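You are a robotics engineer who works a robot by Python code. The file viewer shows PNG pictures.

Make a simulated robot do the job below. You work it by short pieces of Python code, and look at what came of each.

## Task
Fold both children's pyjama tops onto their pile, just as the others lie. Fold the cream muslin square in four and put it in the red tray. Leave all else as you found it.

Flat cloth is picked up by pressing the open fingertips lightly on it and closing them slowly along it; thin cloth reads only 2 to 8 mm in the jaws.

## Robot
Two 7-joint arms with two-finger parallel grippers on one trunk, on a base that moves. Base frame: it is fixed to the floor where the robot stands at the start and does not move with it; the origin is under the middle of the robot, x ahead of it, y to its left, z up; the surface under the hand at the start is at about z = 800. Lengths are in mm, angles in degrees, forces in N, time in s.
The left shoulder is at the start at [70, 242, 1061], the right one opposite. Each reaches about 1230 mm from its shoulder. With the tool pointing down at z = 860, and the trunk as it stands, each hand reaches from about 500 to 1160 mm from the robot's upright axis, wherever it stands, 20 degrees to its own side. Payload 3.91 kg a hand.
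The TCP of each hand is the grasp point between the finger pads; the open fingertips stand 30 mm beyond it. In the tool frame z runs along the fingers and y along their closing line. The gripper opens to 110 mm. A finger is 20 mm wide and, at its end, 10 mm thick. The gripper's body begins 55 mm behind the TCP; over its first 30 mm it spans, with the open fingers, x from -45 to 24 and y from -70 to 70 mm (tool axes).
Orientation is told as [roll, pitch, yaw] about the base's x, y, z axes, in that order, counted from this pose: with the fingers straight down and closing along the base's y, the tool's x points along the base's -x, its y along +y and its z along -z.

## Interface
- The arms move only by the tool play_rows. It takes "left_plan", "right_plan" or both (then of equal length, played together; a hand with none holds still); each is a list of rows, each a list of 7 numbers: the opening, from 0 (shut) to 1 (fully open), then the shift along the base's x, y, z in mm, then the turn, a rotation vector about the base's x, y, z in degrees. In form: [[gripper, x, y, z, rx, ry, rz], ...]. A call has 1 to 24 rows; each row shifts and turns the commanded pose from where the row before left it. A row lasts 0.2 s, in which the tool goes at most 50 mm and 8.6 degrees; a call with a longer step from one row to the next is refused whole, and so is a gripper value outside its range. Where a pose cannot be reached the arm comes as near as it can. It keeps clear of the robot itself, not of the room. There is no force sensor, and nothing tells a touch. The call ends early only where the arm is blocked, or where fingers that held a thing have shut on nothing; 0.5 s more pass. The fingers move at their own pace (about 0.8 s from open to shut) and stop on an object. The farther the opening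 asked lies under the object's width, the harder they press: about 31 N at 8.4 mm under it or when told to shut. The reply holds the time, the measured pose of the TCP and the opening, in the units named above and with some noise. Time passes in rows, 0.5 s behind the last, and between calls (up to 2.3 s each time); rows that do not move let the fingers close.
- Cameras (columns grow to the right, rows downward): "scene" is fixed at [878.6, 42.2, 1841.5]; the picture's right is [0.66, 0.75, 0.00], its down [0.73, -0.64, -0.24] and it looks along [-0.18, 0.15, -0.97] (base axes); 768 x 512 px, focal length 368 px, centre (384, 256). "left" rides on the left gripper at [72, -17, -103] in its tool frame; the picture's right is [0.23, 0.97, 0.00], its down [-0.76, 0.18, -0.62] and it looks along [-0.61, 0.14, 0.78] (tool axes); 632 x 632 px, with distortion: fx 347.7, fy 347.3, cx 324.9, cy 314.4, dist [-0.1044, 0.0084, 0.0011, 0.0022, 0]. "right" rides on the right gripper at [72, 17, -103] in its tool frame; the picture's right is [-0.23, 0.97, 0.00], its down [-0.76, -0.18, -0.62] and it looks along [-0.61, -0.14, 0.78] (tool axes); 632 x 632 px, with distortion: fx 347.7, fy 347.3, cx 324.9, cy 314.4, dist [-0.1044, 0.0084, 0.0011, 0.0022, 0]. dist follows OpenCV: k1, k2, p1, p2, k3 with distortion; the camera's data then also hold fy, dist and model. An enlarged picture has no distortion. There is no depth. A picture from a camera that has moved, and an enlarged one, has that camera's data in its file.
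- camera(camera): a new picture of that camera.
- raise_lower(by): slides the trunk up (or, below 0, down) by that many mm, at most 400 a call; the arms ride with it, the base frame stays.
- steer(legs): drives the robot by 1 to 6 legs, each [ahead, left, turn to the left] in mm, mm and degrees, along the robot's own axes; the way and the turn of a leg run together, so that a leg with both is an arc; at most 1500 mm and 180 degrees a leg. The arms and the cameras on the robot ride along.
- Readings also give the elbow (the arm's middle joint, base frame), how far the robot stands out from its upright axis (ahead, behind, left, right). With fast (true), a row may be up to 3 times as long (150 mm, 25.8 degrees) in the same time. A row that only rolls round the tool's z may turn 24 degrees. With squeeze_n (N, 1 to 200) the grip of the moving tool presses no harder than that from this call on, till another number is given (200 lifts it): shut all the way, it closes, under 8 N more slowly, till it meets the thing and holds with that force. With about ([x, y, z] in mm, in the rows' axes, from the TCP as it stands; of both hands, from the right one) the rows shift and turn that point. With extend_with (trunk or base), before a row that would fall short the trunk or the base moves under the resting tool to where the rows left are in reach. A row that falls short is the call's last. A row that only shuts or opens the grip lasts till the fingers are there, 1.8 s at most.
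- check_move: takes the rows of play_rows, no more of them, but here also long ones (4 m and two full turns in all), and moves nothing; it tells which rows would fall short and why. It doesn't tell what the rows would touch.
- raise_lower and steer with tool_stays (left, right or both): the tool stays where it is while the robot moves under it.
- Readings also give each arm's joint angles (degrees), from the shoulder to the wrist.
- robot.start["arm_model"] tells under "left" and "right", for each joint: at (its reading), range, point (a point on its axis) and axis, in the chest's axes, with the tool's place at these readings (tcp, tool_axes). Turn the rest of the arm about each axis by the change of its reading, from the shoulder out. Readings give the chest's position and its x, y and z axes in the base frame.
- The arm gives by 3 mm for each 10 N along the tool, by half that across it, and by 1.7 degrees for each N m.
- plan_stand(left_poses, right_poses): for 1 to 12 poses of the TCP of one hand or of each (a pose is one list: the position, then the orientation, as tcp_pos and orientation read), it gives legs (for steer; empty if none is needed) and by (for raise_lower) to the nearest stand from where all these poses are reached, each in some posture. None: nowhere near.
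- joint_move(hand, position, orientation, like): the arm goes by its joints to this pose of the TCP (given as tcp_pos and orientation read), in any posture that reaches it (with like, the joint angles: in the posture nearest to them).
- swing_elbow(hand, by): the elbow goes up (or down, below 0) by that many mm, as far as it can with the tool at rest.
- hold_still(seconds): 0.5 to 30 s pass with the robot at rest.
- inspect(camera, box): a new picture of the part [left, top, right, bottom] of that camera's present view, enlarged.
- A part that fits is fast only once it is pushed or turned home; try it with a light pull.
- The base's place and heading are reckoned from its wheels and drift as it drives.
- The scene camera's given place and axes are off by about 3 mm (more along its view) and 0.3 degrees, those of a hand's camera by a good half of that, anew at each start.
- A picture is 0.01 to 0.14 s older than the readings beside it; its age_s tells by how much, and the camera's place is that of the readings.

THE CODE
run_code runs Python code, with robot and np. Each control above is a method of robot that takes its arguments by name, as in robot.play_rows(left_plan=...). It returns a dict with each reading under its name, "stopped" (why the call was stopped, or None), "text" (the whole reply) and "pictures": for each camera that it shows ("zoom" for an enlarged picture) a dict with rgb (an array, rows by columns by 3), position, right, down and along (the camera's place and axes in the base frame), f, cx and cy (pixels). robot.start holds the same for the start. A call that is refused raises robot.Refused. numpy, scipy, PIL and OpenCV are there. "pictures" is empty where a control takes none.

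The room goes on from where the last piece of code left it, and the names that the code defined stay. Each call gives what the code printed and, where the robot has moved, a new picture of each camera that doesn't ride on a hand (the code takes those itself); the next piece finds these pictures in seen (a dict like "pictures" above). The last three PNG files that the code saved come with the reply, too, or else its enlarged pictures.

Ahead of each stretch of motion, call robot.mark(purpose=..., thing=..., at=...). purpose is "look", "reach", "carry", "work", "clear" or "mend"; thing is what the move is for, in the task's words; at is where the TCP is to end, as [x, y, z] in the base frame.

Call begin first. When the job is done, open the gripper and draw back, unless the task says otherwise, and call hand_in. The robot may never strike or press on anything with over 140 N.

Request:
begin()

```text
The code runs in /workdir/runs/start0.
t: 0.0
left_tcp_pos: [507.6, 467.3, 1036.5]
left_orientation: [0.0, 0.1, 0.0]
left_opening: 110.2
left_joint angles: [149.1, 85.2, -128.6, 129.7, 106.0, -102.6, 44.7]
left_elbow: [128.0, 779.0, 1113.0]
right_tcp_pos: [911.5, 9.0, 989.1]
right_orientation: [-0.1, 0.0, 0.0]
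right_opening: 110.2
right_joint angles: [96.2, 18.8, -86.0, 73.8, 93.7, -97.1, 55.5]
right_elbow: [591.0, -381.0, 1121.0]
trunk travel left (down, up): [-506.0, 434.0]
robot x, y, heading: [1.9, -0.8, 0.0]
stands out: [970.0, 270.0, 870.0, 460.0]
chest position: [9.2, 3.8, 1060.3]
chest axes: [[1.0, -0.0002, -0.0087], [0.0001, 1.0, -0.0036], [0.0087, 0.0036, 1.0]]
at 0 s; pictures: scene
```

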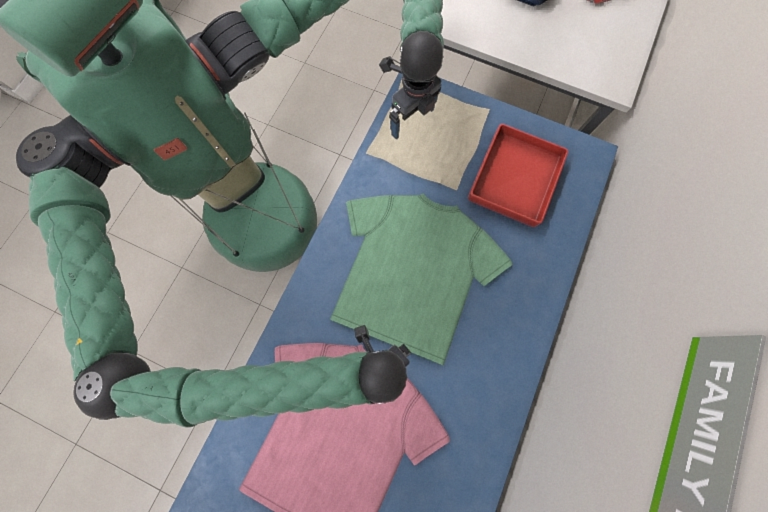

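```python
import numpy as np, cv2, json
from PIL import Image
print({k:(v if k not in('pictures','arm_model','text') else '...') for k,v in robot.start.items()})
print(robot.start['arm_model'])
P={}
for c in ['scene','left','right']:
    r=robot.camera(camera=c)
    p=r['pictures'][c]; P[c]=p
    print(c,{k:v for k,v in p.items() if k!='rgb'})
    Image.fromarray(p['rgb']).save(f'{c}0.png')
```

```text
{'stopped': None, 'text': '...', 't': 0.0, 'left_tcp_pos': [507.6, 467.3, 1036.5], 'left_orientation': [0.0, 0.1, 0.0], 'left_opening': 110.2, 'left_joint angles': [149.1, 85.2, -128.6, 129.7, 106.0, -102.6, 44.7], 'left_elbow': [128.0, 779.0, 1113.0], 'right_tcp_pos': [911.5, 9.0, 989.1], 'right_orientation': [-0.1, 0.0, 0.0], 'right_opening': 110.2, 'right_joint angles': [96.2, 18.8, -86.0, 73.8, 93.7, -97.1, 55.5], 'right_elbow': [591.0, -381.0, 1121.0], 'trunk travel left (down, up)': [-506.0, 434.0], 'robot x, y, heading': [1.9, -0.8, 0.0], 'stands out': [970.0, 270.0, 870.0, 460.0], 'chest position': [9.2, 3.8, 1060.3], 'chest axes': [[1.0, -0.0002, -0.0087], [0.0001, 1.0, -0.0036], [0.0087, 0.0036, 1.0]], 'pictures': '...', 'arm_model': '...'}
{'left': {'at': [149.06, 85.17, -128.65, 129.7, 106.02, -102.61, 44.73], 'range': [[-66.0, 170.0], [-23.0, 147.0], [-147.0, 147.0], [2.0, 144.0], [-164.0, 164.0], [-115.0, 115.0], [-172.0, 172.0]], 'point': [[60.8, 152.1, 1.8], [60.8, 238.7, 2.1], [67.7, 400.3, 14.5], [118.4, 774.9, 56.5], [252.1, 691.9, 102.8], [486.4, 458.4, 178.8], [487.3, 458.8, 123.9]], 'axis': [[0.0, -1.0, -0.0036], [-0.8621, -0.0018, 0.5067], [-0.0426, -0.9962, -0.0761], [0.3581, 0.0559, -0.932], [-0.6904, 0.6879, -0.224], [-0.703, -0.711, -0.0166], [-0.0159, -0.0077, 0.9998]], 'slides': [False, False, False, False, False, False, False], 'tcp': [489.5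, 459.9, -11.1], 'tool_axes': [[-0.9999, -0.0009, -0.0159], [-0.001, 1.0, 0.0077], [0.0159, 0.0077, -0.9998]]}, 'right': {'at': [96.24, 18.76, -85.98, 73.78, 93.69, -97.08, 55.46], 'range': [[-66.0, 170.0], [-23.0, 147.0], [-147.0, 147.0], [2.0, 144.0], [-164.0, 164.0], [-115.0, 115.0], [-172.0, 172.0]], 'point': [[60.8, -159.7, 0.7], [60.8, -246.3, 0.4], [213.3, -298.5, 18.2], [580.8, -385.4, 64.0], [700.7, -276.2, 88.7], [891.0, 1.0, 135.2], [891.9, 1.3, 80.2]], 'axis': [[0.0, -1.0, -0.0036], [0.1174, 0.0036, -0.9931], [0.9403, -0.322, 0.11], [-0.1395, -0.07, 0.9877], [0.5606, 0.8167, 0.1371], [0.8235, -0.5672, 0.0109], [0.0169, 0.0053, -0.9998]], 'slides': [False, False, False, False, False, False, False], 'tcp': [894.2, 2.0, -54.8], 'tool_axes': [[-0.9999, 0.0002, -0.0169], [0.0001, 1.0, 0.0053], [0.0169, 0.0053, -0.9998]]}}
scene {'position': array([ 878.6,   42.2, 1841.5]), 'right': array([0.6569, 0.7539, 0.    ]), 'down': array([ 0.7327, -0.6384, -0.2356]), 'along': array([-0.1776,  0.1548, -0.9719]), 'f': 368.2, 'cx': 384.0, 'cy': 256.0, 'age_s': 0.023}
left {'position': array([ 435.1,  451.1, 1140.1]), 'right': array([-2.272e-01,  9.739e-01,  3.000e-04]), 'down': array([0.7633, 0.1779, 0.6212]), 'along': array([ 0.6048,  0.1413, -0.7837]), 'f': 347.7, 'cx': 324.9, 'cy': 314.4, 'fy': 347.3, 'dist': array([-0.1044,  0.0084,  0.0011,  0.0022,  0.    ]), 'model': 'radial', 'age_s': 0.021}
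right {'position': array([ 839.6,   26.2, 1091.5]), 'right': array([ 0.2286,  0.9736, -0.0033]), 'down': array([ 0.7623, -0.1769,  0.6226]), 'along': array([ 0.6055, -0.1448, -0.7826]), 'f': 347.7, 'cx': 324.9, 'cy': 314.4, 'fy': 347.3, 'dist': array([-0.1044,  0.0084,  0.0011,  0.0022,  0.    ]), 'model': 'radial', 'age_s': 0.044}
at 0 s; pictures: scene0.png, left0.png, right0.png
```

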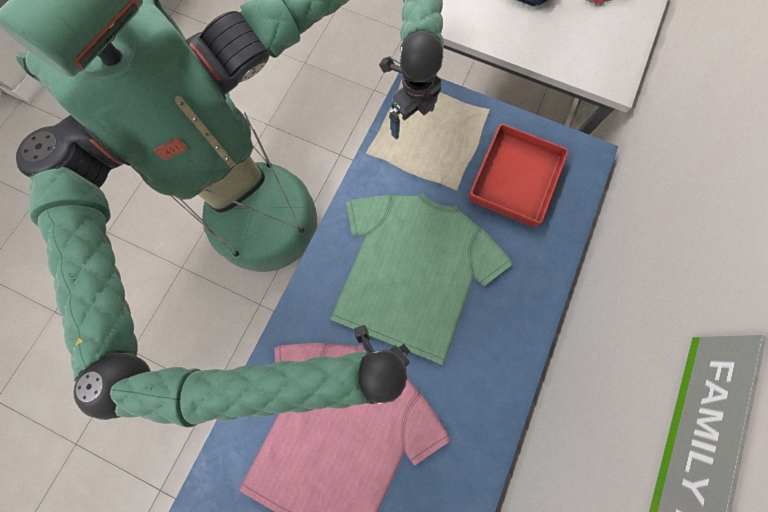

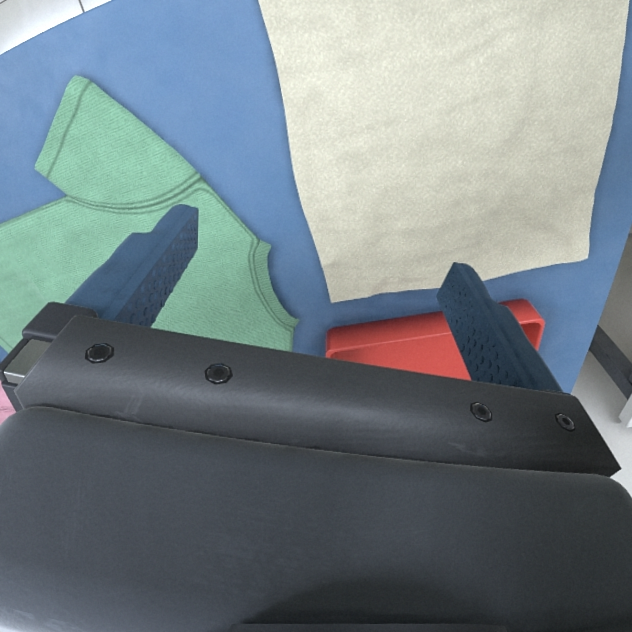

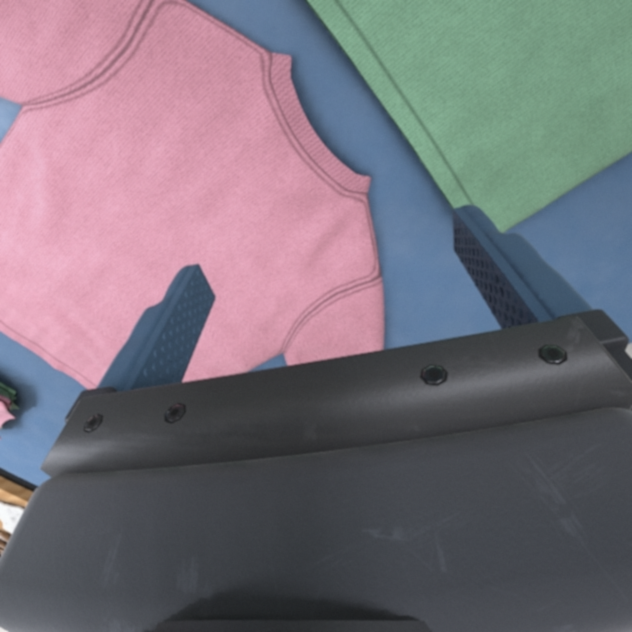

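```python
def ray(p,u,v):
    f=p['f']; fy=p.get('fy',f)
    if 'dist' in p and p['dist'] is not None:
        K=np.array([[f,0,p['cx']],[0,fy,p['cy']],[0,0,1.]])
        x,y=cv2.undistortPointsIter(np.array([[[u,v]]],float),K,np.array(p['dist'],float),None,None,(3,100,1e-9))[0,0]
    else:
        x=(u-p['cx'])/f; y=(v-p['cy'])/fy
    d=x*np.array(p['right'])+y*np.array(p['down'])+np.array(p['along'])
    return d/np.linalg.norm(d)
def hit(p,u,v,z=800):
    d=ray(p,u,v); o=np.array(p['position'],float)
    return o+d*(z-o[2])/d[2]
def proj(p,X):
    X=np.asarray(X,float); d=X-np.array(p['position'])
    zc=d@np.array(p['along'])
    x=d@np.array(p['right'])/zc; y=d@np.array(p['down'])/zc
    if 'dist' in p and p['dist'] is not None:
        k1,k2,p1,p2,k3=p['dist']; r2=x*x+y*y
        s=1+k1*r2+k2*r2*r2+k3*r2**3
        x,y=x*s+2*p1*x*y+p2*(r2+2*x*x), y*s+p1*(r2+2*y*y)+2*p2*x*y
        bad=(r2>3.0)|(zc<=0)
    else: bad=zc<=0
    u=p['f']*x+p['cx']; v=p.get('fy',p['f'])*y+p['cy']
    u=np.where(bad,-1e4,u); v=np.where(bad,-1e4,v)
    return np.stack([u,v],-1)
def tri(obs):
    A=np.zeros((3,3)); b=np.zeros(3); L=[]
    for p,u,v in obs:
        d=ray(p,u,v); o=np.array(p['position'],float); M=np.eye(3)-np.outer(d,d); A+=M; b+=M@o; L.append((M,o))
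    X=np.linalg.solve(A,b)
    return X,[round(float(np.linalg.norm(M@(X-o))),1) for M,o in L]
def ortho(p,x0,x1,y0,y1,z=800,s=1.0,grid=50,name=None,pts=None):
    # picture: up = +x, left = +y
    xs=np.arange(x1,x0,-1/s); ys=np.arange(y1,y0,-1/s)
    XX,YY=np.meshgrid(xs,ys,indexing='ij')
    uv=proj(p,np.stack([XX,YY,np.full_like(XX,z)],-1)).astype(np.float32)
    im=cv2.remap(np.ascontiguousarray(p['rgb']),uv[...,0],uv[...,1],cv2.INTER_CUBIC)
    if grid:
        ov=im.copy()
        for x in range(int(np.ceil(x0/grid))*grid,int(x1)+1,grid):
            r=int(round((x1-x)*s)); cv2.line(ov,(0,r),(im.shape[1],r),(255,255,0),1)
        for y in range(int(np.ceil(y0/grid))*grid,int(y1)+1,grid):
            c=int(round((y1-y)*s)); cv2.line(ov,(c,0),(c,im.shape[0]),(255,255,0),1)
        im=cv2.addWeighted(ov,0.3,im,0.7,0)
        g2=grid*2 if grid*s<45 else grid
        for x in range(int(np.ceil(x0/g2))*g2,int(x1)+1,g2):
            r=int(round((x1-x)*s)); cv2.putText(im,str(x),(2,r+4),0,0.4,(255,255,255),1,cv2.LINE_AA)
        for y in range(int(np.ceil(y0/g2))*g2,int(y1)+1,g2):
            c=int(round((y1-y)*s)); cv2.putText(im,str(y),(c-14,12),0,0.4,(255,255,255),1,cv2.LINE_AA)
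    if pts is not None:
        for q in pts:
            cv2.circle(im,(int(round((y1-q[1])*s)),int(round((x1-q[0])*s))),3,(255,0,0),-1)
    if name: Image.fromarray(im).save(name)
    return im
ortho(P['scene'],300,1500,-900,900,s=0.75,name='o_scene.png')
ortho(P['right'],500,1500,-1100,300,s=0.8,name='o_right.png')
r=robot.inspect(camera='right',box=[0,330,160,560]); Image.fromarray(r['pictures']['zoom']['rgb']).save('z.png')
print({k:v for k,v in r['pictures']['zoom'].items() if k!='rgb'}, r['pictures']['zoom']['rgb'].shape)
```

```text
{'position': array([ 839.6,   26.2, 1091.5]), 'right': array([ 0.2286,  0.9736, -0.0033]), 'down': array([ 0.7623, -0.1769,  0.6226]), 'along': array([ 0.6055, -0.1448, -0.7826]), 'f': 773.8, 'cx': 949.1, 'cy': -35.7, 'age_s': 0.044} (632, 632, 3)
at 0 s; pictures: o_scene.png, o_right.png, z.png
```

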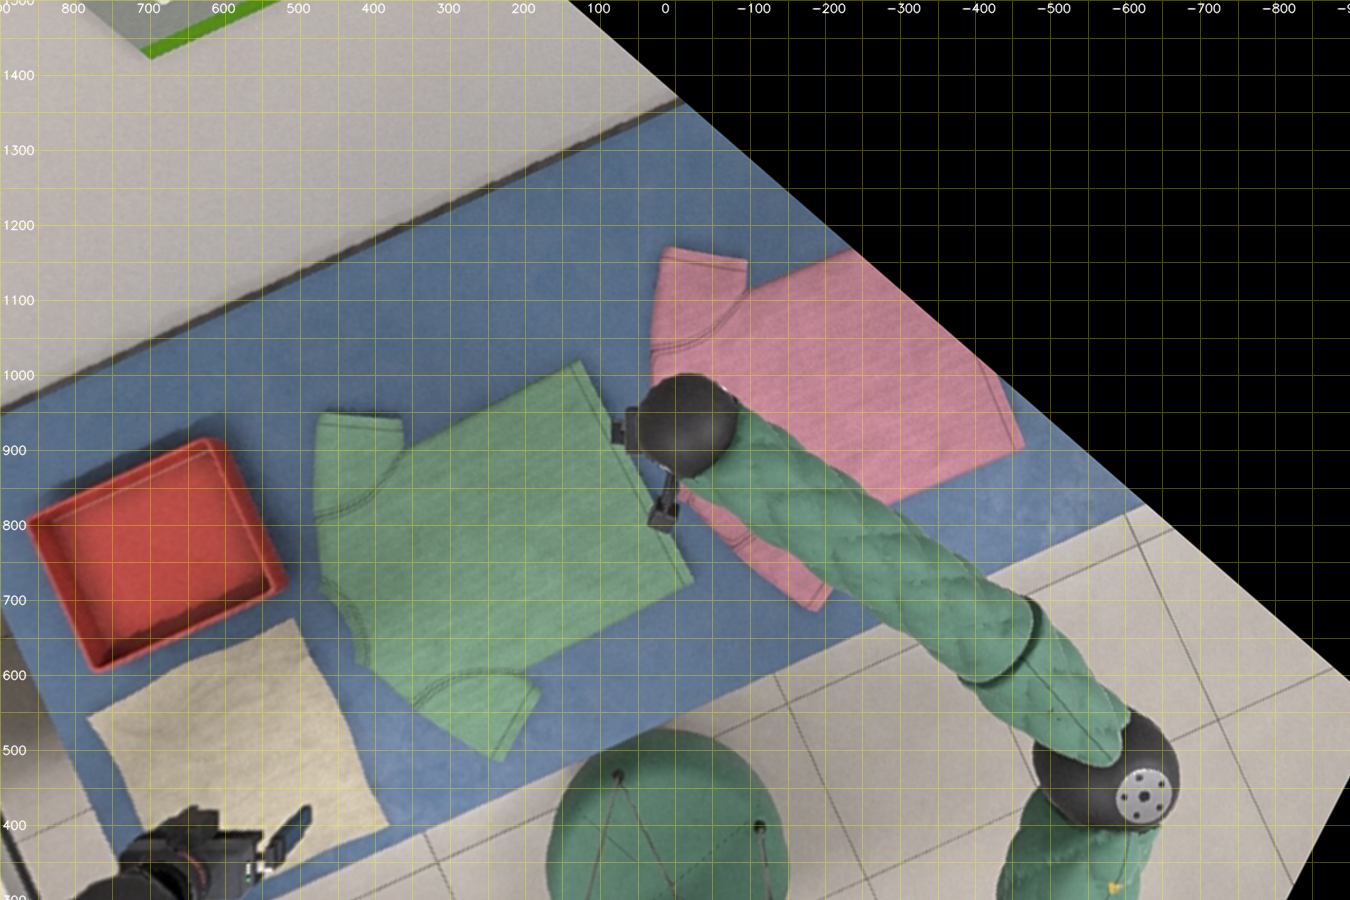

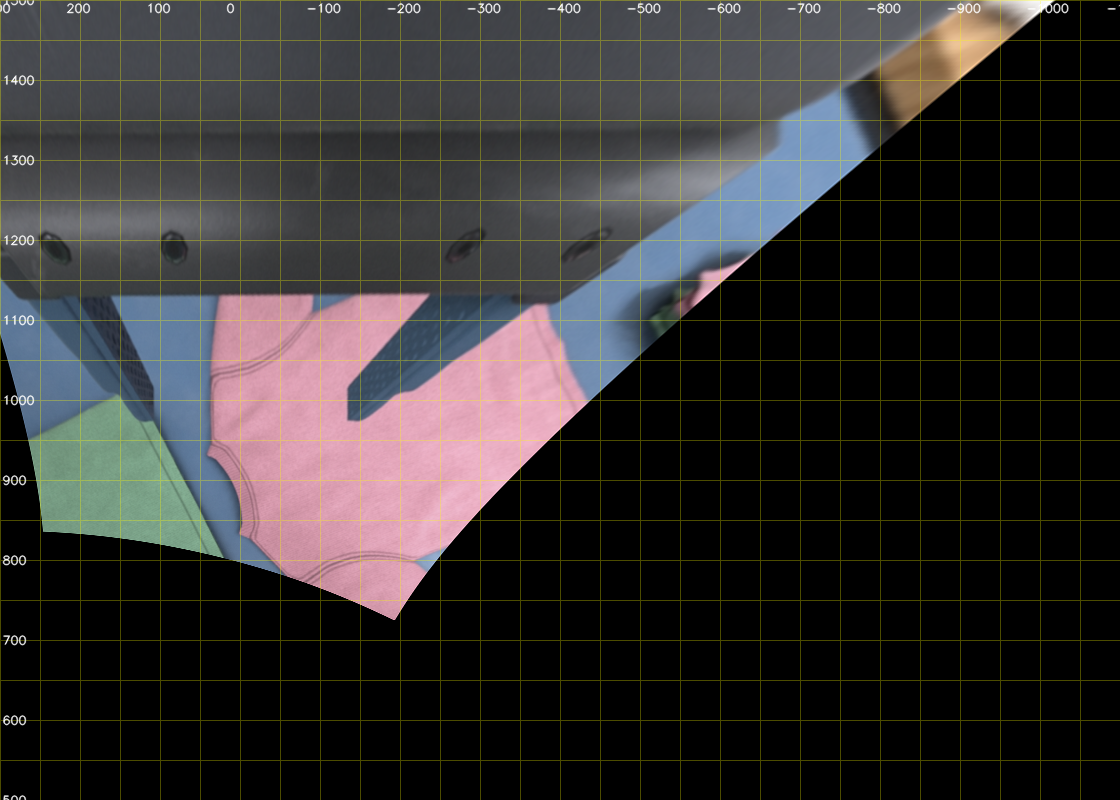

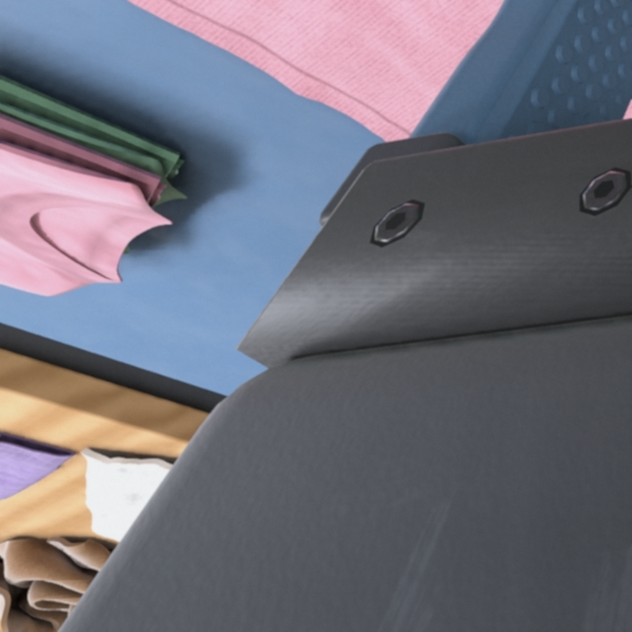

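```python
Z={}
for n,b in dict(mus=[350,70,590,230],green=[310,180,550,380],pink=[220,320,480,512]).items():
    r=robot.inspect(camera='scene',box=b); Z[n]=r['pictures']['zoom']; Image.fromarray(Z[n]['rgb']).save(f'z_{n}.png')
    print(n,{k:v for k,v in Z[n].items() if k!='rgb'},Z[n]['rgb'].shape)
print(tri([(P['scene'],443,365),(P['right'],503,231)]))
print(tri([(P['scene'],458,189),(P['left'],331,302)]))
print(tri([(P['scene'],490,109),(P['left'],589,259)]))
print(tri([(P['scene'],347,201),(P['left'],80,75)]))
```

```text
mus {'position': array([ 878.6,   42.2, 1841.5]), 'right': array([0.6569, 0.7539, 0.    ]), 'down': array([ 0.7327, -0.6384, -0.2356]), 'along': array([-0.1776,  0.1548, -0.9719]), 'f': 1178.2, 'cx': 108.8, 'cy': 595.2, 'age_s': 0.023} (512, 768, 3)
green {'position': array([ 878.6,   42.2, 1841.5]), 'right': array([0.6569, 0.7539, 0.    ]), 'down': array([ 0.7327, -0.6384, -0.2356]), 'along': array([-0.1776,  0.1548, -0.9719]), 'f': 942.5, 'cx': 266.2, 'cy': 194.6, 'age_s': 0.023} (512, 768, 3)
pink {'position': array([ 878.6,   42.2, 1841.5]), 'right': array([0.6569, 0.7539, 0.    ]), 'down': array([ 0.7327, -0.6384, -0.2356]), 'along': array([-0.1776,  0.1548, -0.9719]), 'f': 981.8, 'cx': 474.7, 'cy': -170.7, 'age_s': 0.023} (512, 768, 3)
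(array([1012.35896908,  140.05993159,  806.76449615]), [15.4, 15.4])
(array([677.83269995, 515.74856847, 799.31699221]), [0.4, 0.4])
(array([544.90356488, 786.35330917, 804.35615134]), [3.2, 3.2])
(array([484.83089317, 237.50976088, 794.75791992]), [0.8, 0.8])
at 0 s; pictures: z_mus.png, z_green.png, z_pink.png
```

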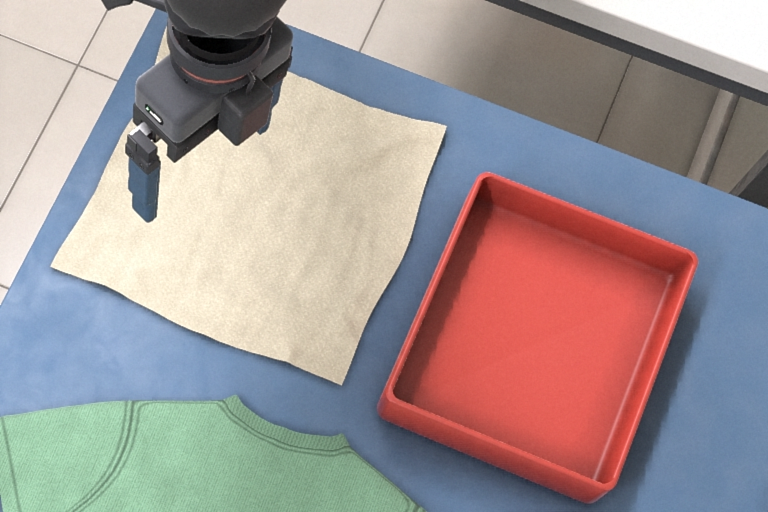

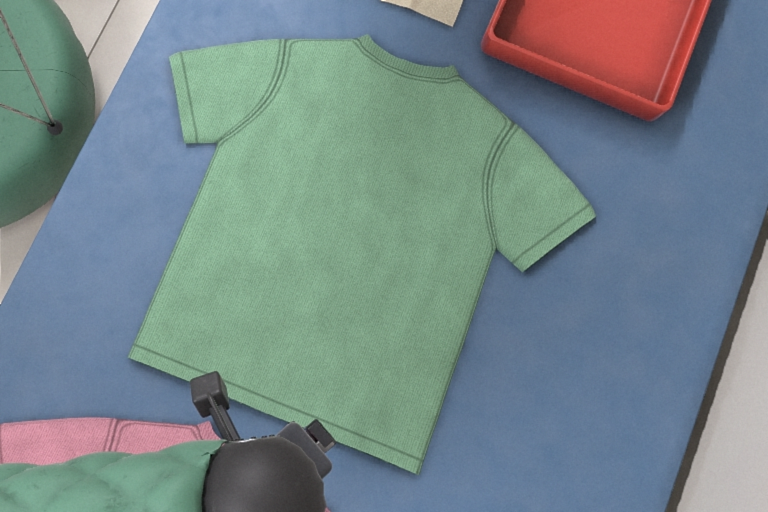

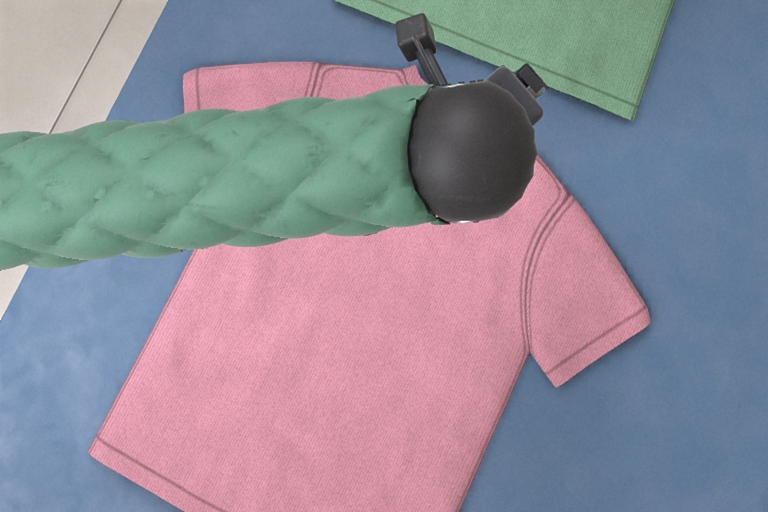

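```python
ortho(P['scene'],-900,1300,-1500,900,z=0,s=0.45,grid=100,name='o_floor.png')
S=P['scene']
fe=[hit(S,u,v) for u,v in [(170,511),(216,420),(277,305),(340,185)]]
be=[hit(S,u,v) for u,v in [(617,147),(498,511)]]
print(np.round(fe),np.round(be))
for a,b in [(fe[0],fe[-1]),(be[1],be[0])]:
    d=b-a; print(np.degrees(np.arctan2(-d[0],d[1])))
r=robot.inspect(camera='right',box=[0,360,70,440]); Image.fromarray(r['pictures']['zoom']['rgb']).save('z.png')
```

```text
[[ 831. -623.  800.]
 [ 733. -416.  800.]
 [ 597. -113.  800.]
 [ 432.  253.  800.]] [[ 903.  990.  800.]
 [1368.   -7.  800.]]
24.470765208434354
24.992642278530493
at 0 s; pictures: o_floor.png, z.png
```

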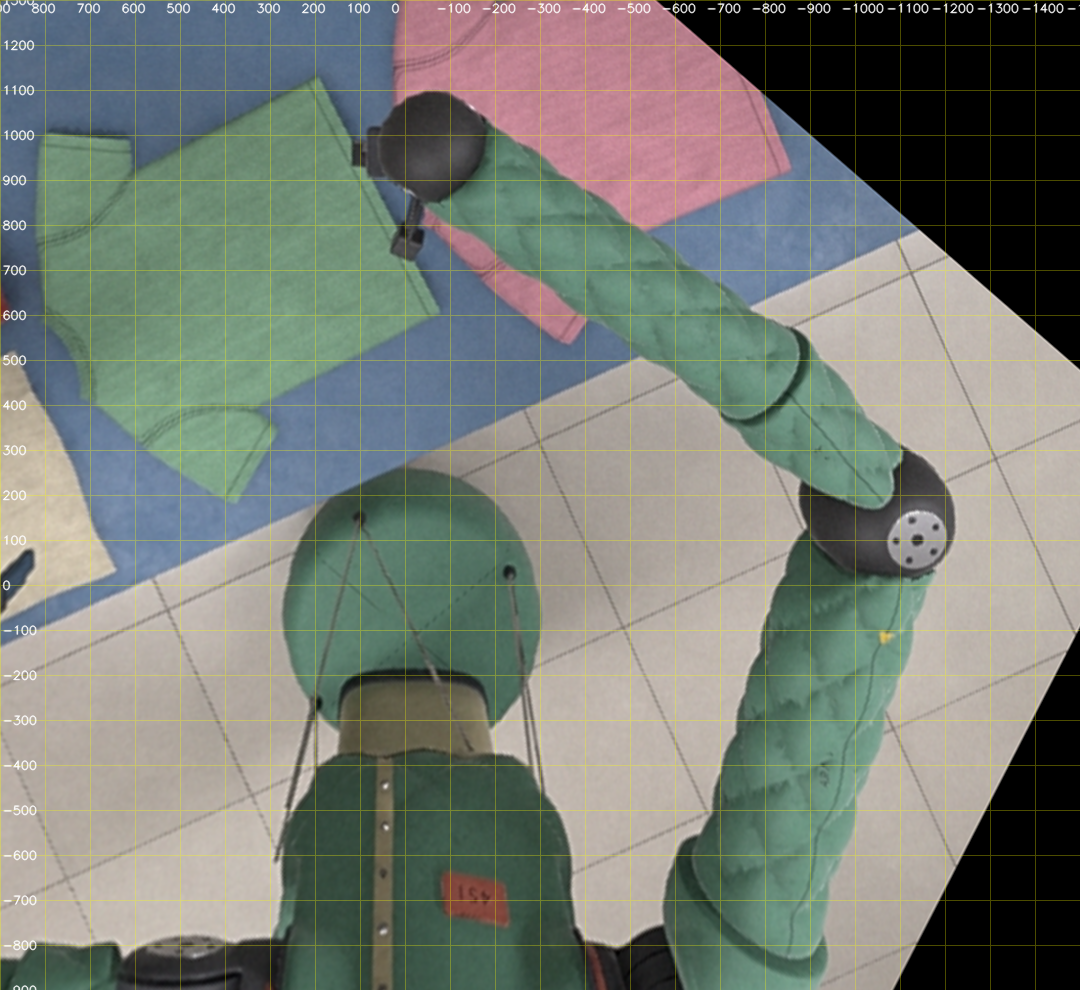

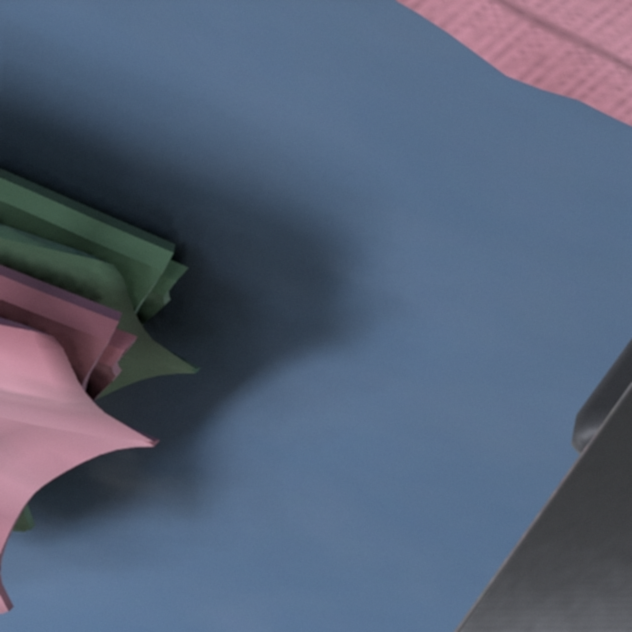

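```python
from scipy.spatial.transform import Rotation as Rot
TH=24.6
cT,sT=np.cos(np.radians(TH)),np.sin(np.radians(TH))
RT=np.array([[cT,-sT,0],[sT,cT,0],[0,0,1]])
def B(u,v,z=800): return RT@np.array([u,v,z],float)     # table -> base
def T(X): return np.asarray(X,float)@RT                   # base -> table
def tcam(p):
    q=dict(p)
    for k in ['position','right','down','along']: q[k]=T(p[k])
    return q
def cam(c,name=None):
    p=robot.camera(camera=c)['pictures'][c]
    if name: Image.fromarray(p['rgb']).save(name)
    return tcam(p)
def zoom(c,box,name=None):
    p=robot.inspect(camera=c,box=[int(b) for b in box])['pictures']['zoom']
    if name: Image.fromarray(p['rgb']).save(name)
    return tcam(p)
def show(r):
    for h in ['left','right']:
        o=r[h+'_orientation']
        print(h,np.round(T(r[h+'_tcp_pos']),1),[o[0],o[1],round(o[2]-TH,1)],'open',r[h+'_opening'],'J',r[h+'_joint angles'],'elb',np.round(T(r[h+'_elbow'])))
    print('t',r['t'],'stopped',r['stopped'],'base',np.round(T([*r['robot x, y, heading'][:2],0])[:2],1),r['robot x, y, heading'][2],'chest',r['chest position'][2])
S0=tcam(P['scene']); L0=tcam(P['left']); R0p=tcam(P['right'])
tgt=B(0,-650)[:2]-np.array([1.9,-0.8]); h=np.radians(TH/2)
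leg=np.array([[np.cos(h),np.sin(h)],[-np.sin(h),np.cos(h)]])@tgt/(np.sin(h)/h)
print(leg)
robot.mark(purpose='reach',thing='pink pyjama top',at=list(B(911,-641,989)))
last=robot.steer(legs=[[float(leg[0]),float(leg[1]),TH]])
print(last['text']); show(last)
R1=cam('right','r.png'); L1=cam('left','l.png')
```

```text
[ 137.84009169 -638.78842372]
t: 4.0
left_tcp_pos: [541.8, 43.7, 1036.7]
left_orientation: [0.0, 0.1, 24.5]
left_opening: 110.2
left_joint angles: [149.0, 85.1, -128.6, 129.7, 106.1, -102.6, 44.8]
left_elbow: [67.0, 171.0, 1113.0]
right_tcp_pos: [1099.5, -205.7, 989.4]
right_orientation: [-0.1, 0.1, 24.5]
right_opening: 110.2
right_joint angles: [96.3, 18.7, -86.0, 73.7, 93.7, -97.2, 55.4]
right_elbow: [969.0, -693.0, 1121.0]
trunk travel left (down, up): [-506.0, 434.0]
robot x, y, heading: [271.7, -589.4, 24.6]
stands out: [970.0, 270.0, 870.0, 460.0]
chest position: [280.2, -584.3, 1060.3]
chest axes: [[0.9101, 0.4142, -0.0087], [-0.4142, 0.9102, -0.0032], [0.0065, 0.0065, 1.0]]
left [ 510.8 -185.8 1036.7] [0.0, 0.1, -0.1] open 110.2 J [149.0, 85.1, -128.6, 129.7, 106.1, -102.6, 44.8] elb [ 132.  128. 1113.]
right [ 914.1 -644.7  989.4] [-0.1, 0.1, -0.1] open 110.2 J [96.3, 18.7, -86.0, 73.7, 93.7, -97.2, 55.4] elb [  593. -1033.  1121.]
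t 4.0 stopped None base [   1.7 -649. ] 24.6 chest 1060.3
at 4 s; pictures: scene, r.png, l.png
```

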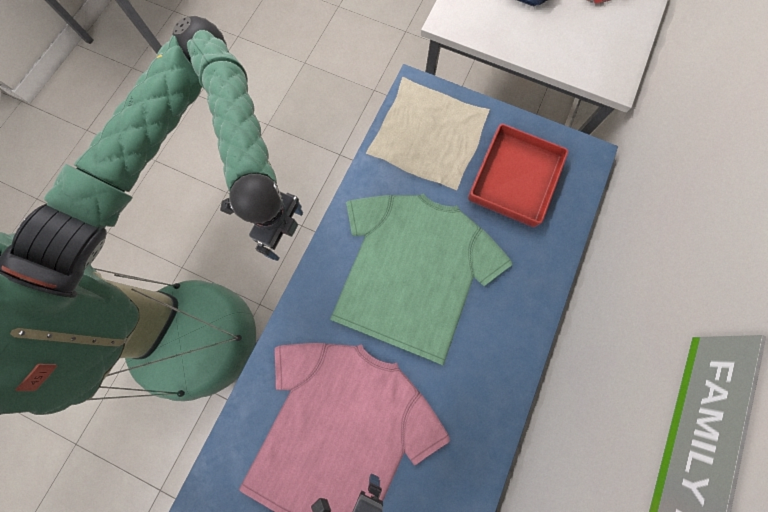

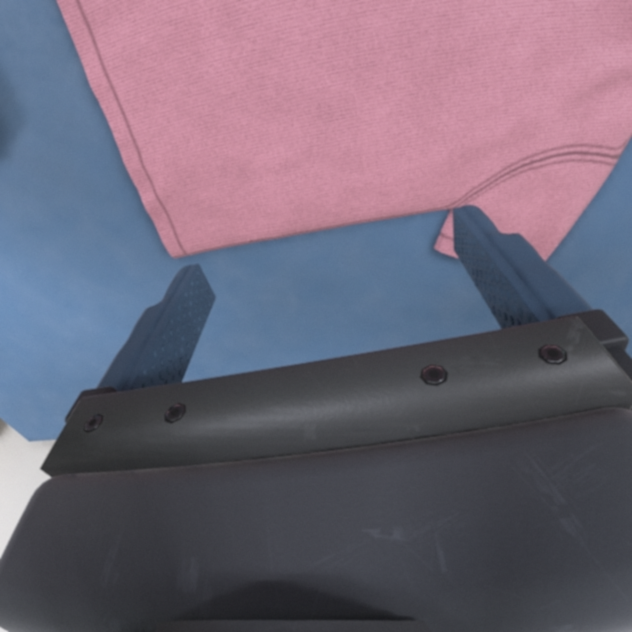

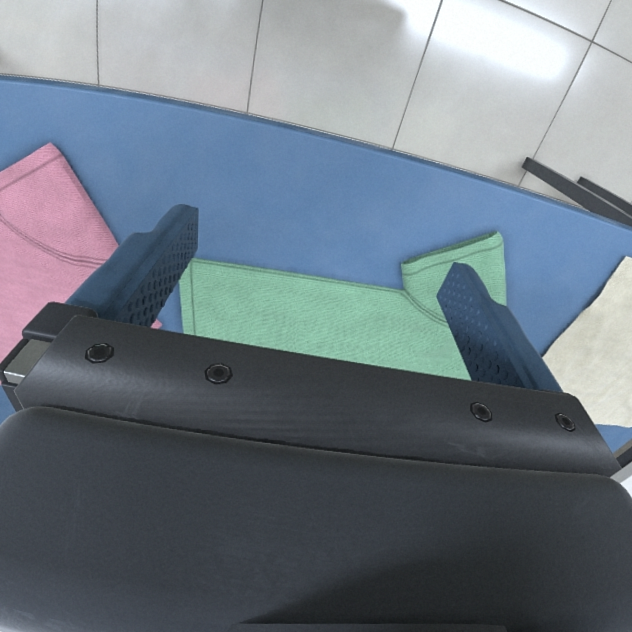

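```python
S1=tcam(seen['scene'])
RTr=Rot.from_matrix(RT)
def ori(roll=0,pitch=0,yaw=0): return Rot.from_euler('xyz',[roll,pitch,yaw],degrees=True)   # in table axes, from the down pose
def meas(r,h):
    o=r[h+'_orientation']
    return T(r[h+'_tcp_pos']), RTr.inv()*Rot.from_euler('xyz',o,degrees=True)
CMD={}
def sync(r,g=None):
    for h in ['left','right']:
        p,R=meas(r,h); CMD[h]=dict(p=p,R=R,g=CMD.get(h,{}).get('g',1.0))
sync(last)
def torows(h,poses):
    p,R=CMD[h]['p'],CMD[h]['R']; rows=[]
    for g,q,Q in poses:
        d=RT@(np.array(q,float)-p); w=RT@((Q*R.inv()).as_rotvec(degrees=True))
        rows.append([float(np.clip(g,0,1))]+[float(x) for x in d]+[float(x) for x in w]); p,R=np.array(q,float),Q
    return rows
def play(left=None,right=None,check=False,quiet=False,**kw):
    global last
    pl={h:v for h,v in (('left',left),('right',right)) if v}
    n=max(len(v) for v in pl.values())
    for h in pl: pl[h]=list(pl[h])+[pl[h][-1]]*(n-len(pl[h]))
    if check:
        for h in pl:
            rows=np.array(torows(h,pl[h])); print(h,n,'max step',np.linalg.norm(rows[:,1:4],axis=1).max().round(1),np.linalg.norm(rows[:,4:],axis=1).max().round(1))
        st=max(1,int(np.ceil(n/24))); idx=list(range(n-1,-1,-st))[::-1]
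        r=robot.check_move(**{h+'_plan':torows(h,[pl[h][i] for i in idx]) for h in pl}); print(r['text']); return r
    nch=int(np.ceil(n/24)); sz=int(np.ceil(n/nch))
    for i in range(0,n,sz):
        last=robot.play_rows(**{h+'_plan':torows(h,pl[h][i:i+sz]) for h in pl},**kw)
        for h in pl:
            g,q,Q=pl[h][i:i+sz][-1]; CMD[h]=dict(p=np.array(q,float),R=Q,g=g)
        if last['stopped']:
            print('STOPPED',last['text']); sync(last); break
    if not quiet: show(last)
    return last
from scipy.interpolate import PchipInterpolator
def path(h,wps,n=None,vmax=42,wmax=7.5,start=None,g_by=1.0):
    """smooth path through waypoints (g,pos,R); returns n poses"""
    s0=start or (CMD[h]['g'],CMD[h]['p'],CMD[h]['R'])
    W=[s0]+list(wps); R0=W[0][2]
    Pp=np.array([w[1] for w in W],float); G=np.array([w[0] for w in W],float)
    RV=np.array([(w[2]*R0.inv()).as_rotvec(degrees=True) for w in W])
    seg=np.maximum(np.linalg.norm(np.diff(Pp,axis=0),axis=1)/vmax,np.linalg.norm(np.diff(RV,axis=0),axis=1)/wmax)+1e-3
    t=np.r_[0,np.cumsum(seg)]
    fp=PchipInterpolator(t,Pp); fr=PchipInterpolator(t,RV)
    tt=np.linspace(0,t[-1],600)
    ds=np.maximum(np.linalg.norm(np.diff(fp(tt),axis=0),axis=1)/vmax,np.linalg.norm(np.diff(fr(tt),axis=0),axis=1)/wmax)+1e-9
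    sl=np.r_[0,np.cumsum(ds)]
    if n is None: n=int(np.ceil(sl[-1]+1.6))
    k=np.arange(n)+0.5; w=np.minimum(1,np.minimum(k/1.5,(n-k)/2.0)); w=np.cumsum(w)/w.sum()
    ti=np.interp(w*sl[-1],sl,tt)
    return [(float(np.interp(x,t,G)),fp(x),Rot.from_rotvec(fr(x),degrees=True)*R0) for x in ti]
def both(wl,wr,**kw):
    n=max(len(path('left',wl,**kw)),len(path('right',wr,**kw)))
    return dict(left=path('left',wl,n=n,**kw),right=path('right',wr,n=n,**kw))
def mark(purpose,thing,at): robot.mark(purpose=purpose,thing=thing,at=[float(x) for x in B(*at)])
pr=path('right',[(1,[690,-1010,1060],ori())])
play(right=pr,check=True)
mark('look','pile of pyjama tops',[690,-1010,1060])
play(right=pr)
R2=cam('right','r.png')
ortho(R2,450,1100,-1400,-700,z=830,s=1.4,name='o.png')
```

```text
right 12 max step 42.0 0.0
every row is in reach
left [ 510.7 -185.4 1036.6] [0.0, 0.1, -0.1] open 110.2 J [148.9, 85.3, -128.8, 129.4, 105.9, -102.5, 44.3] elb [ 132.  128. 1112.]
right [  687.9 -1011.1  1061.8] [-0.1, 0.1, -0.1] open 110.2 J [99.6, 62.6, -79.8, 111.2, 100.9, -105.6, 50.5] elb [  347. -1358.  1114.]
t 7.5 stopped None base [   1.6 -648.9] 24.6 chest 1060.2
at 8 s; pictures: scene, r.png, o.png
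```

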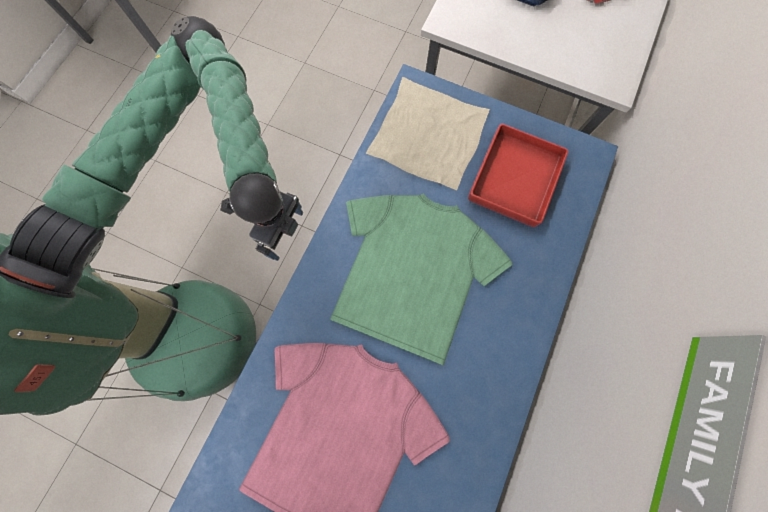

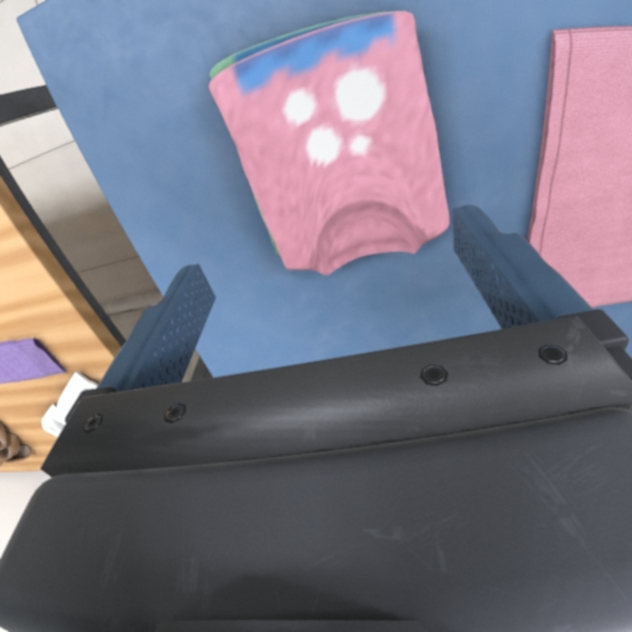

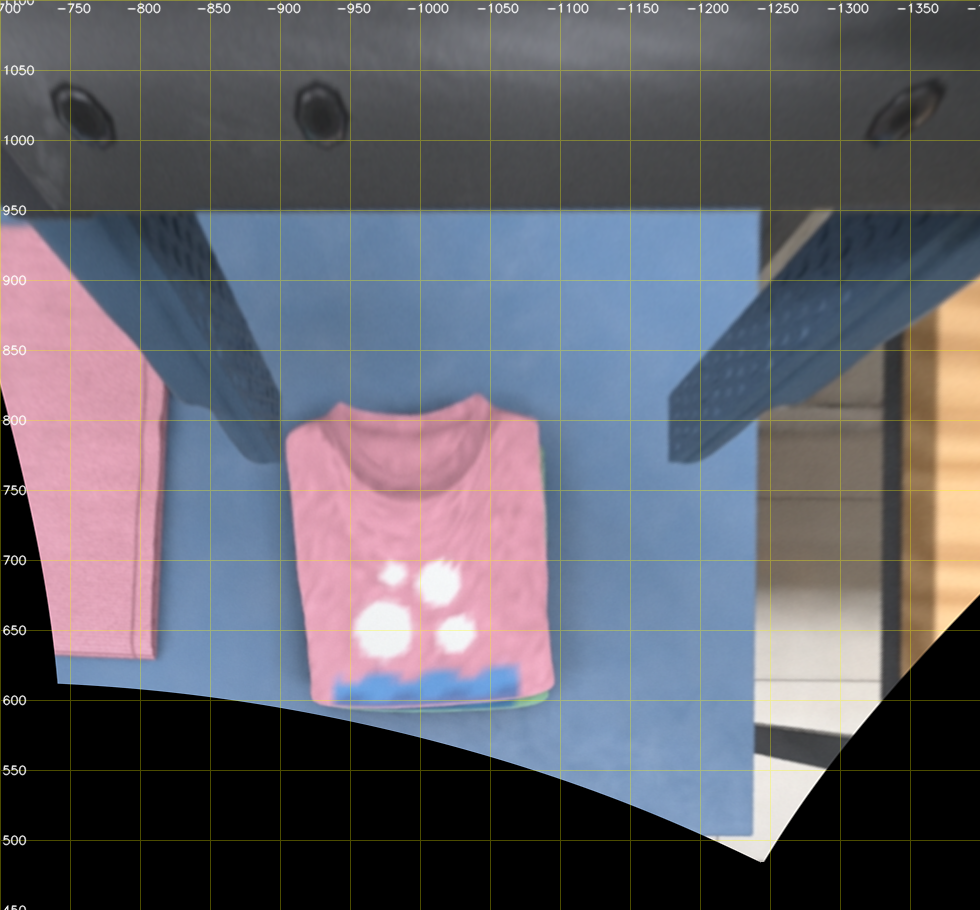

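```python
ZP=zoom('right',[180,0,480,300],'zp.png')
ZS=zoom('scene',[220,330,480,512]); ZG=zoom('scene',[310,180,550,380]); ZM=zoom('scene',[350,65,590,230])
ortho(ZS,500,1150,-900,-330,z=802,s=1.6,name='o_pink.png')
ortho(ZG,500,1150,-400,200,z=802,s=1.6,name='o_green.png')
```

```text
at 8 s; pictures: zp.png, o_pink.png, o_green.png
```

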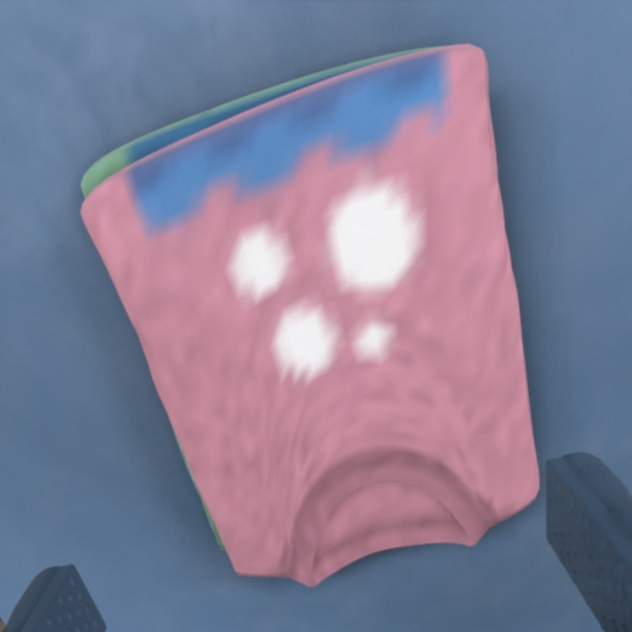

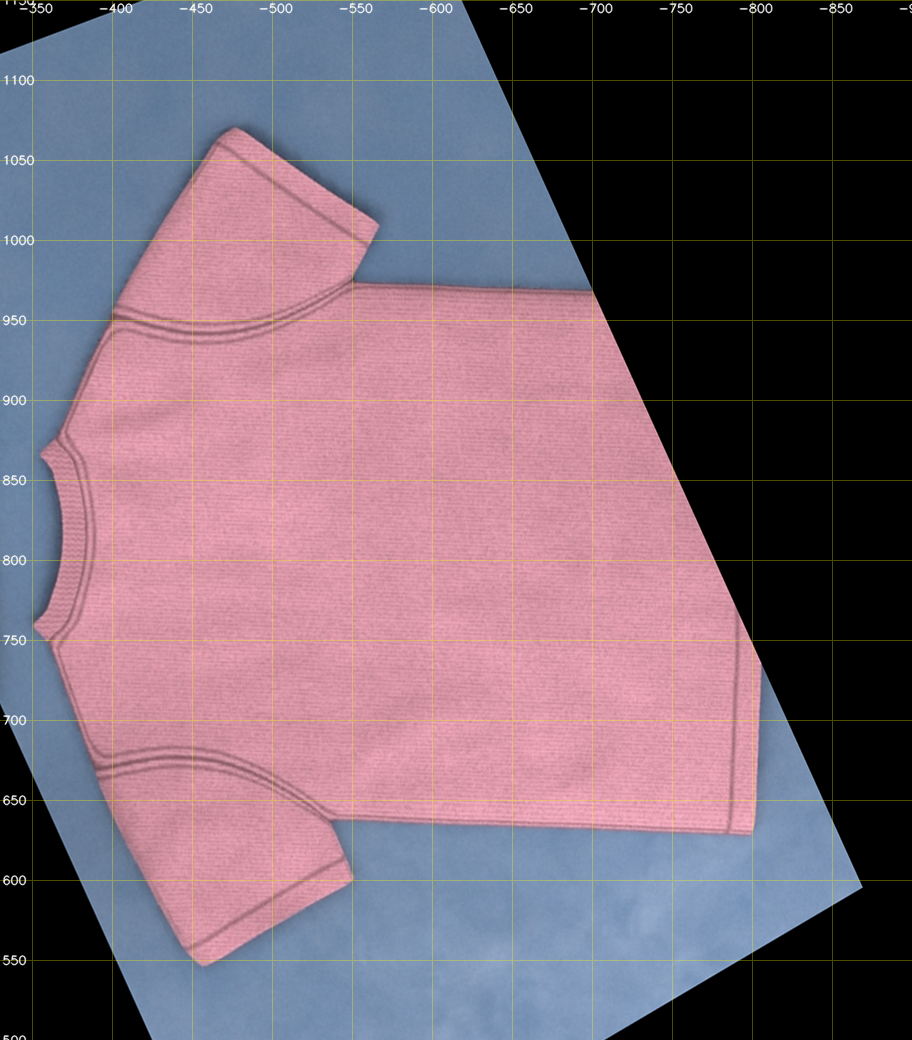

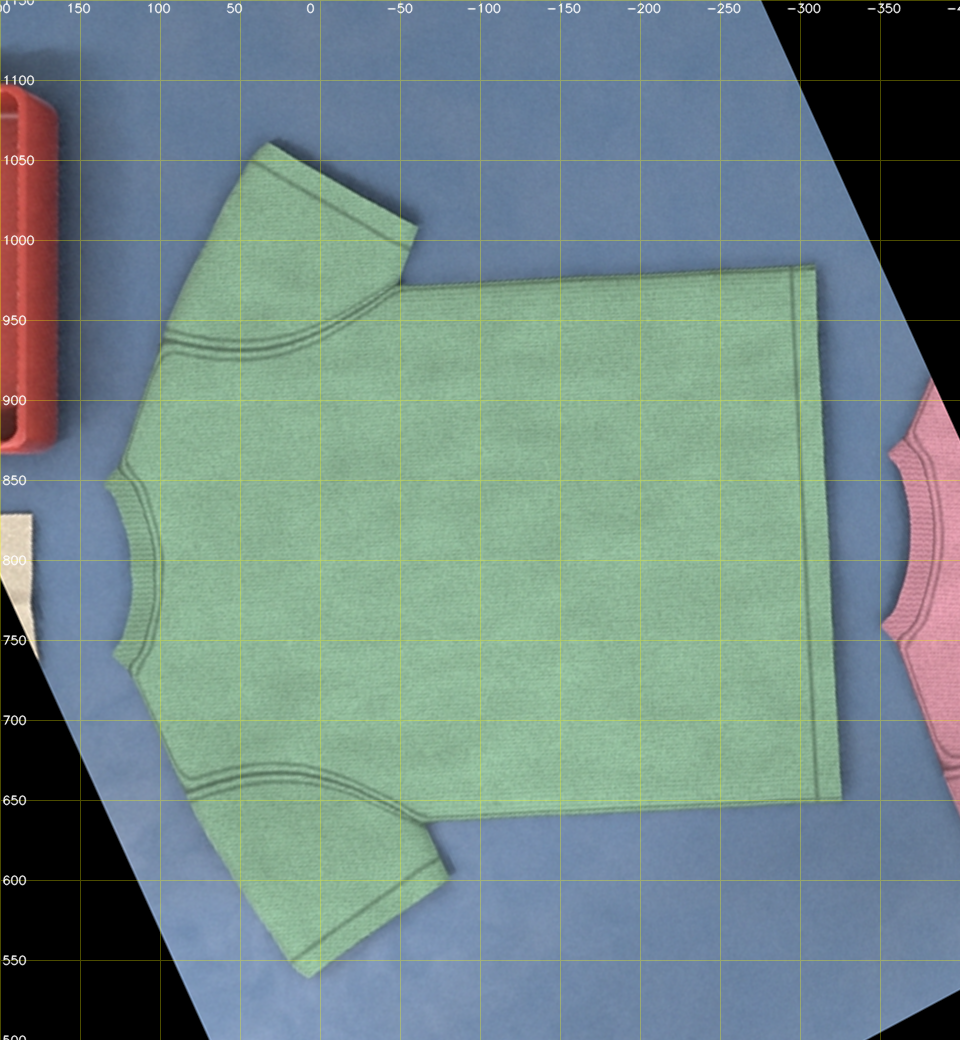

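```python
def pinkmask(im):
    im=im.astype(float); return (im[...,0]-im[...,2])
for z in [795,800,805]:
    out=[]
    for p in (R1,R2):
        im=ortho(p,850,930,-830,-770,z=z,s=4,grid=0); m=pinkmask(im)
        e=[]
        for row in m[::20]:
            hi=np.median(row[:20]); lo=np.median(row[-20:]); i=np.argmax(row<(hi+lo)/2); e.append(-770-i/4)
        out.append(np.array(e))
    print(z,np.round(out[0].mean(),1),np.round(out[1].mean(),1))
a=ortho(R1,780,1100,-900,-380,z=802,s=1.6); b=ortho(R2,560,1000,-900,-380,z=802,s=1.6)
Image.fromarray(np.vstack([a,b])).save('o.png')
ortho(L1,450,850,-560,250,z=802,s=1.4,name='o2.png')
# pile corner tips seen from start pose and from above
z0=dict(R0p); 
print('table front edge from L1',[np.round(hit(L1,*q)) for q in [(100,87),(300,128),(500,180)]])
print('front edge scene',[np.round(hit(S1,*q)) for q in [(170,511),(277,305),(340,185)]])
zz=tcam({'position':np.array([839.6,26.2,1091.5]),'right':np.array([0.2286,0.9736,-0.0033]),'down':np.array([0.7623,-0.1769,0.6226]),'along':np.array([0.6055,-0.1448,-0.7826]),'f':773.8,'cx':949.1,'cy':-35.7})
print(tri([(zz,172,222),(ZP,473,546)]),tri([(zz,121,281),(ZP,312,587)]),tri([(zz,50,296),(ZP,237,573)]))
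```

```text
795 -813.0 -775.9
800 -809.9 -776.0
805 -806.7 -776.0
table front edge from L1 [array([ 495., -393.,  800.]), array([ 498., -211.,  800.]), array([497., -11., 800.])]
front edge scene [array([ 496., -913.,  800.]), array([ 496., -351.,  800.]), array([498.,  51., 800.])]
(array([ 812.81658921, -941.53761696,  828.76139349]), [1.5, 1.5]) (array([  819.10614017, -1040.56775903,   829.07820139]), [1.0, 1.0]) (array([  796.39415918, -1081.37874754,   834.9841683 ]), [0.4, 0.4])
at 8 s; pictures: o.png, o2.png
```

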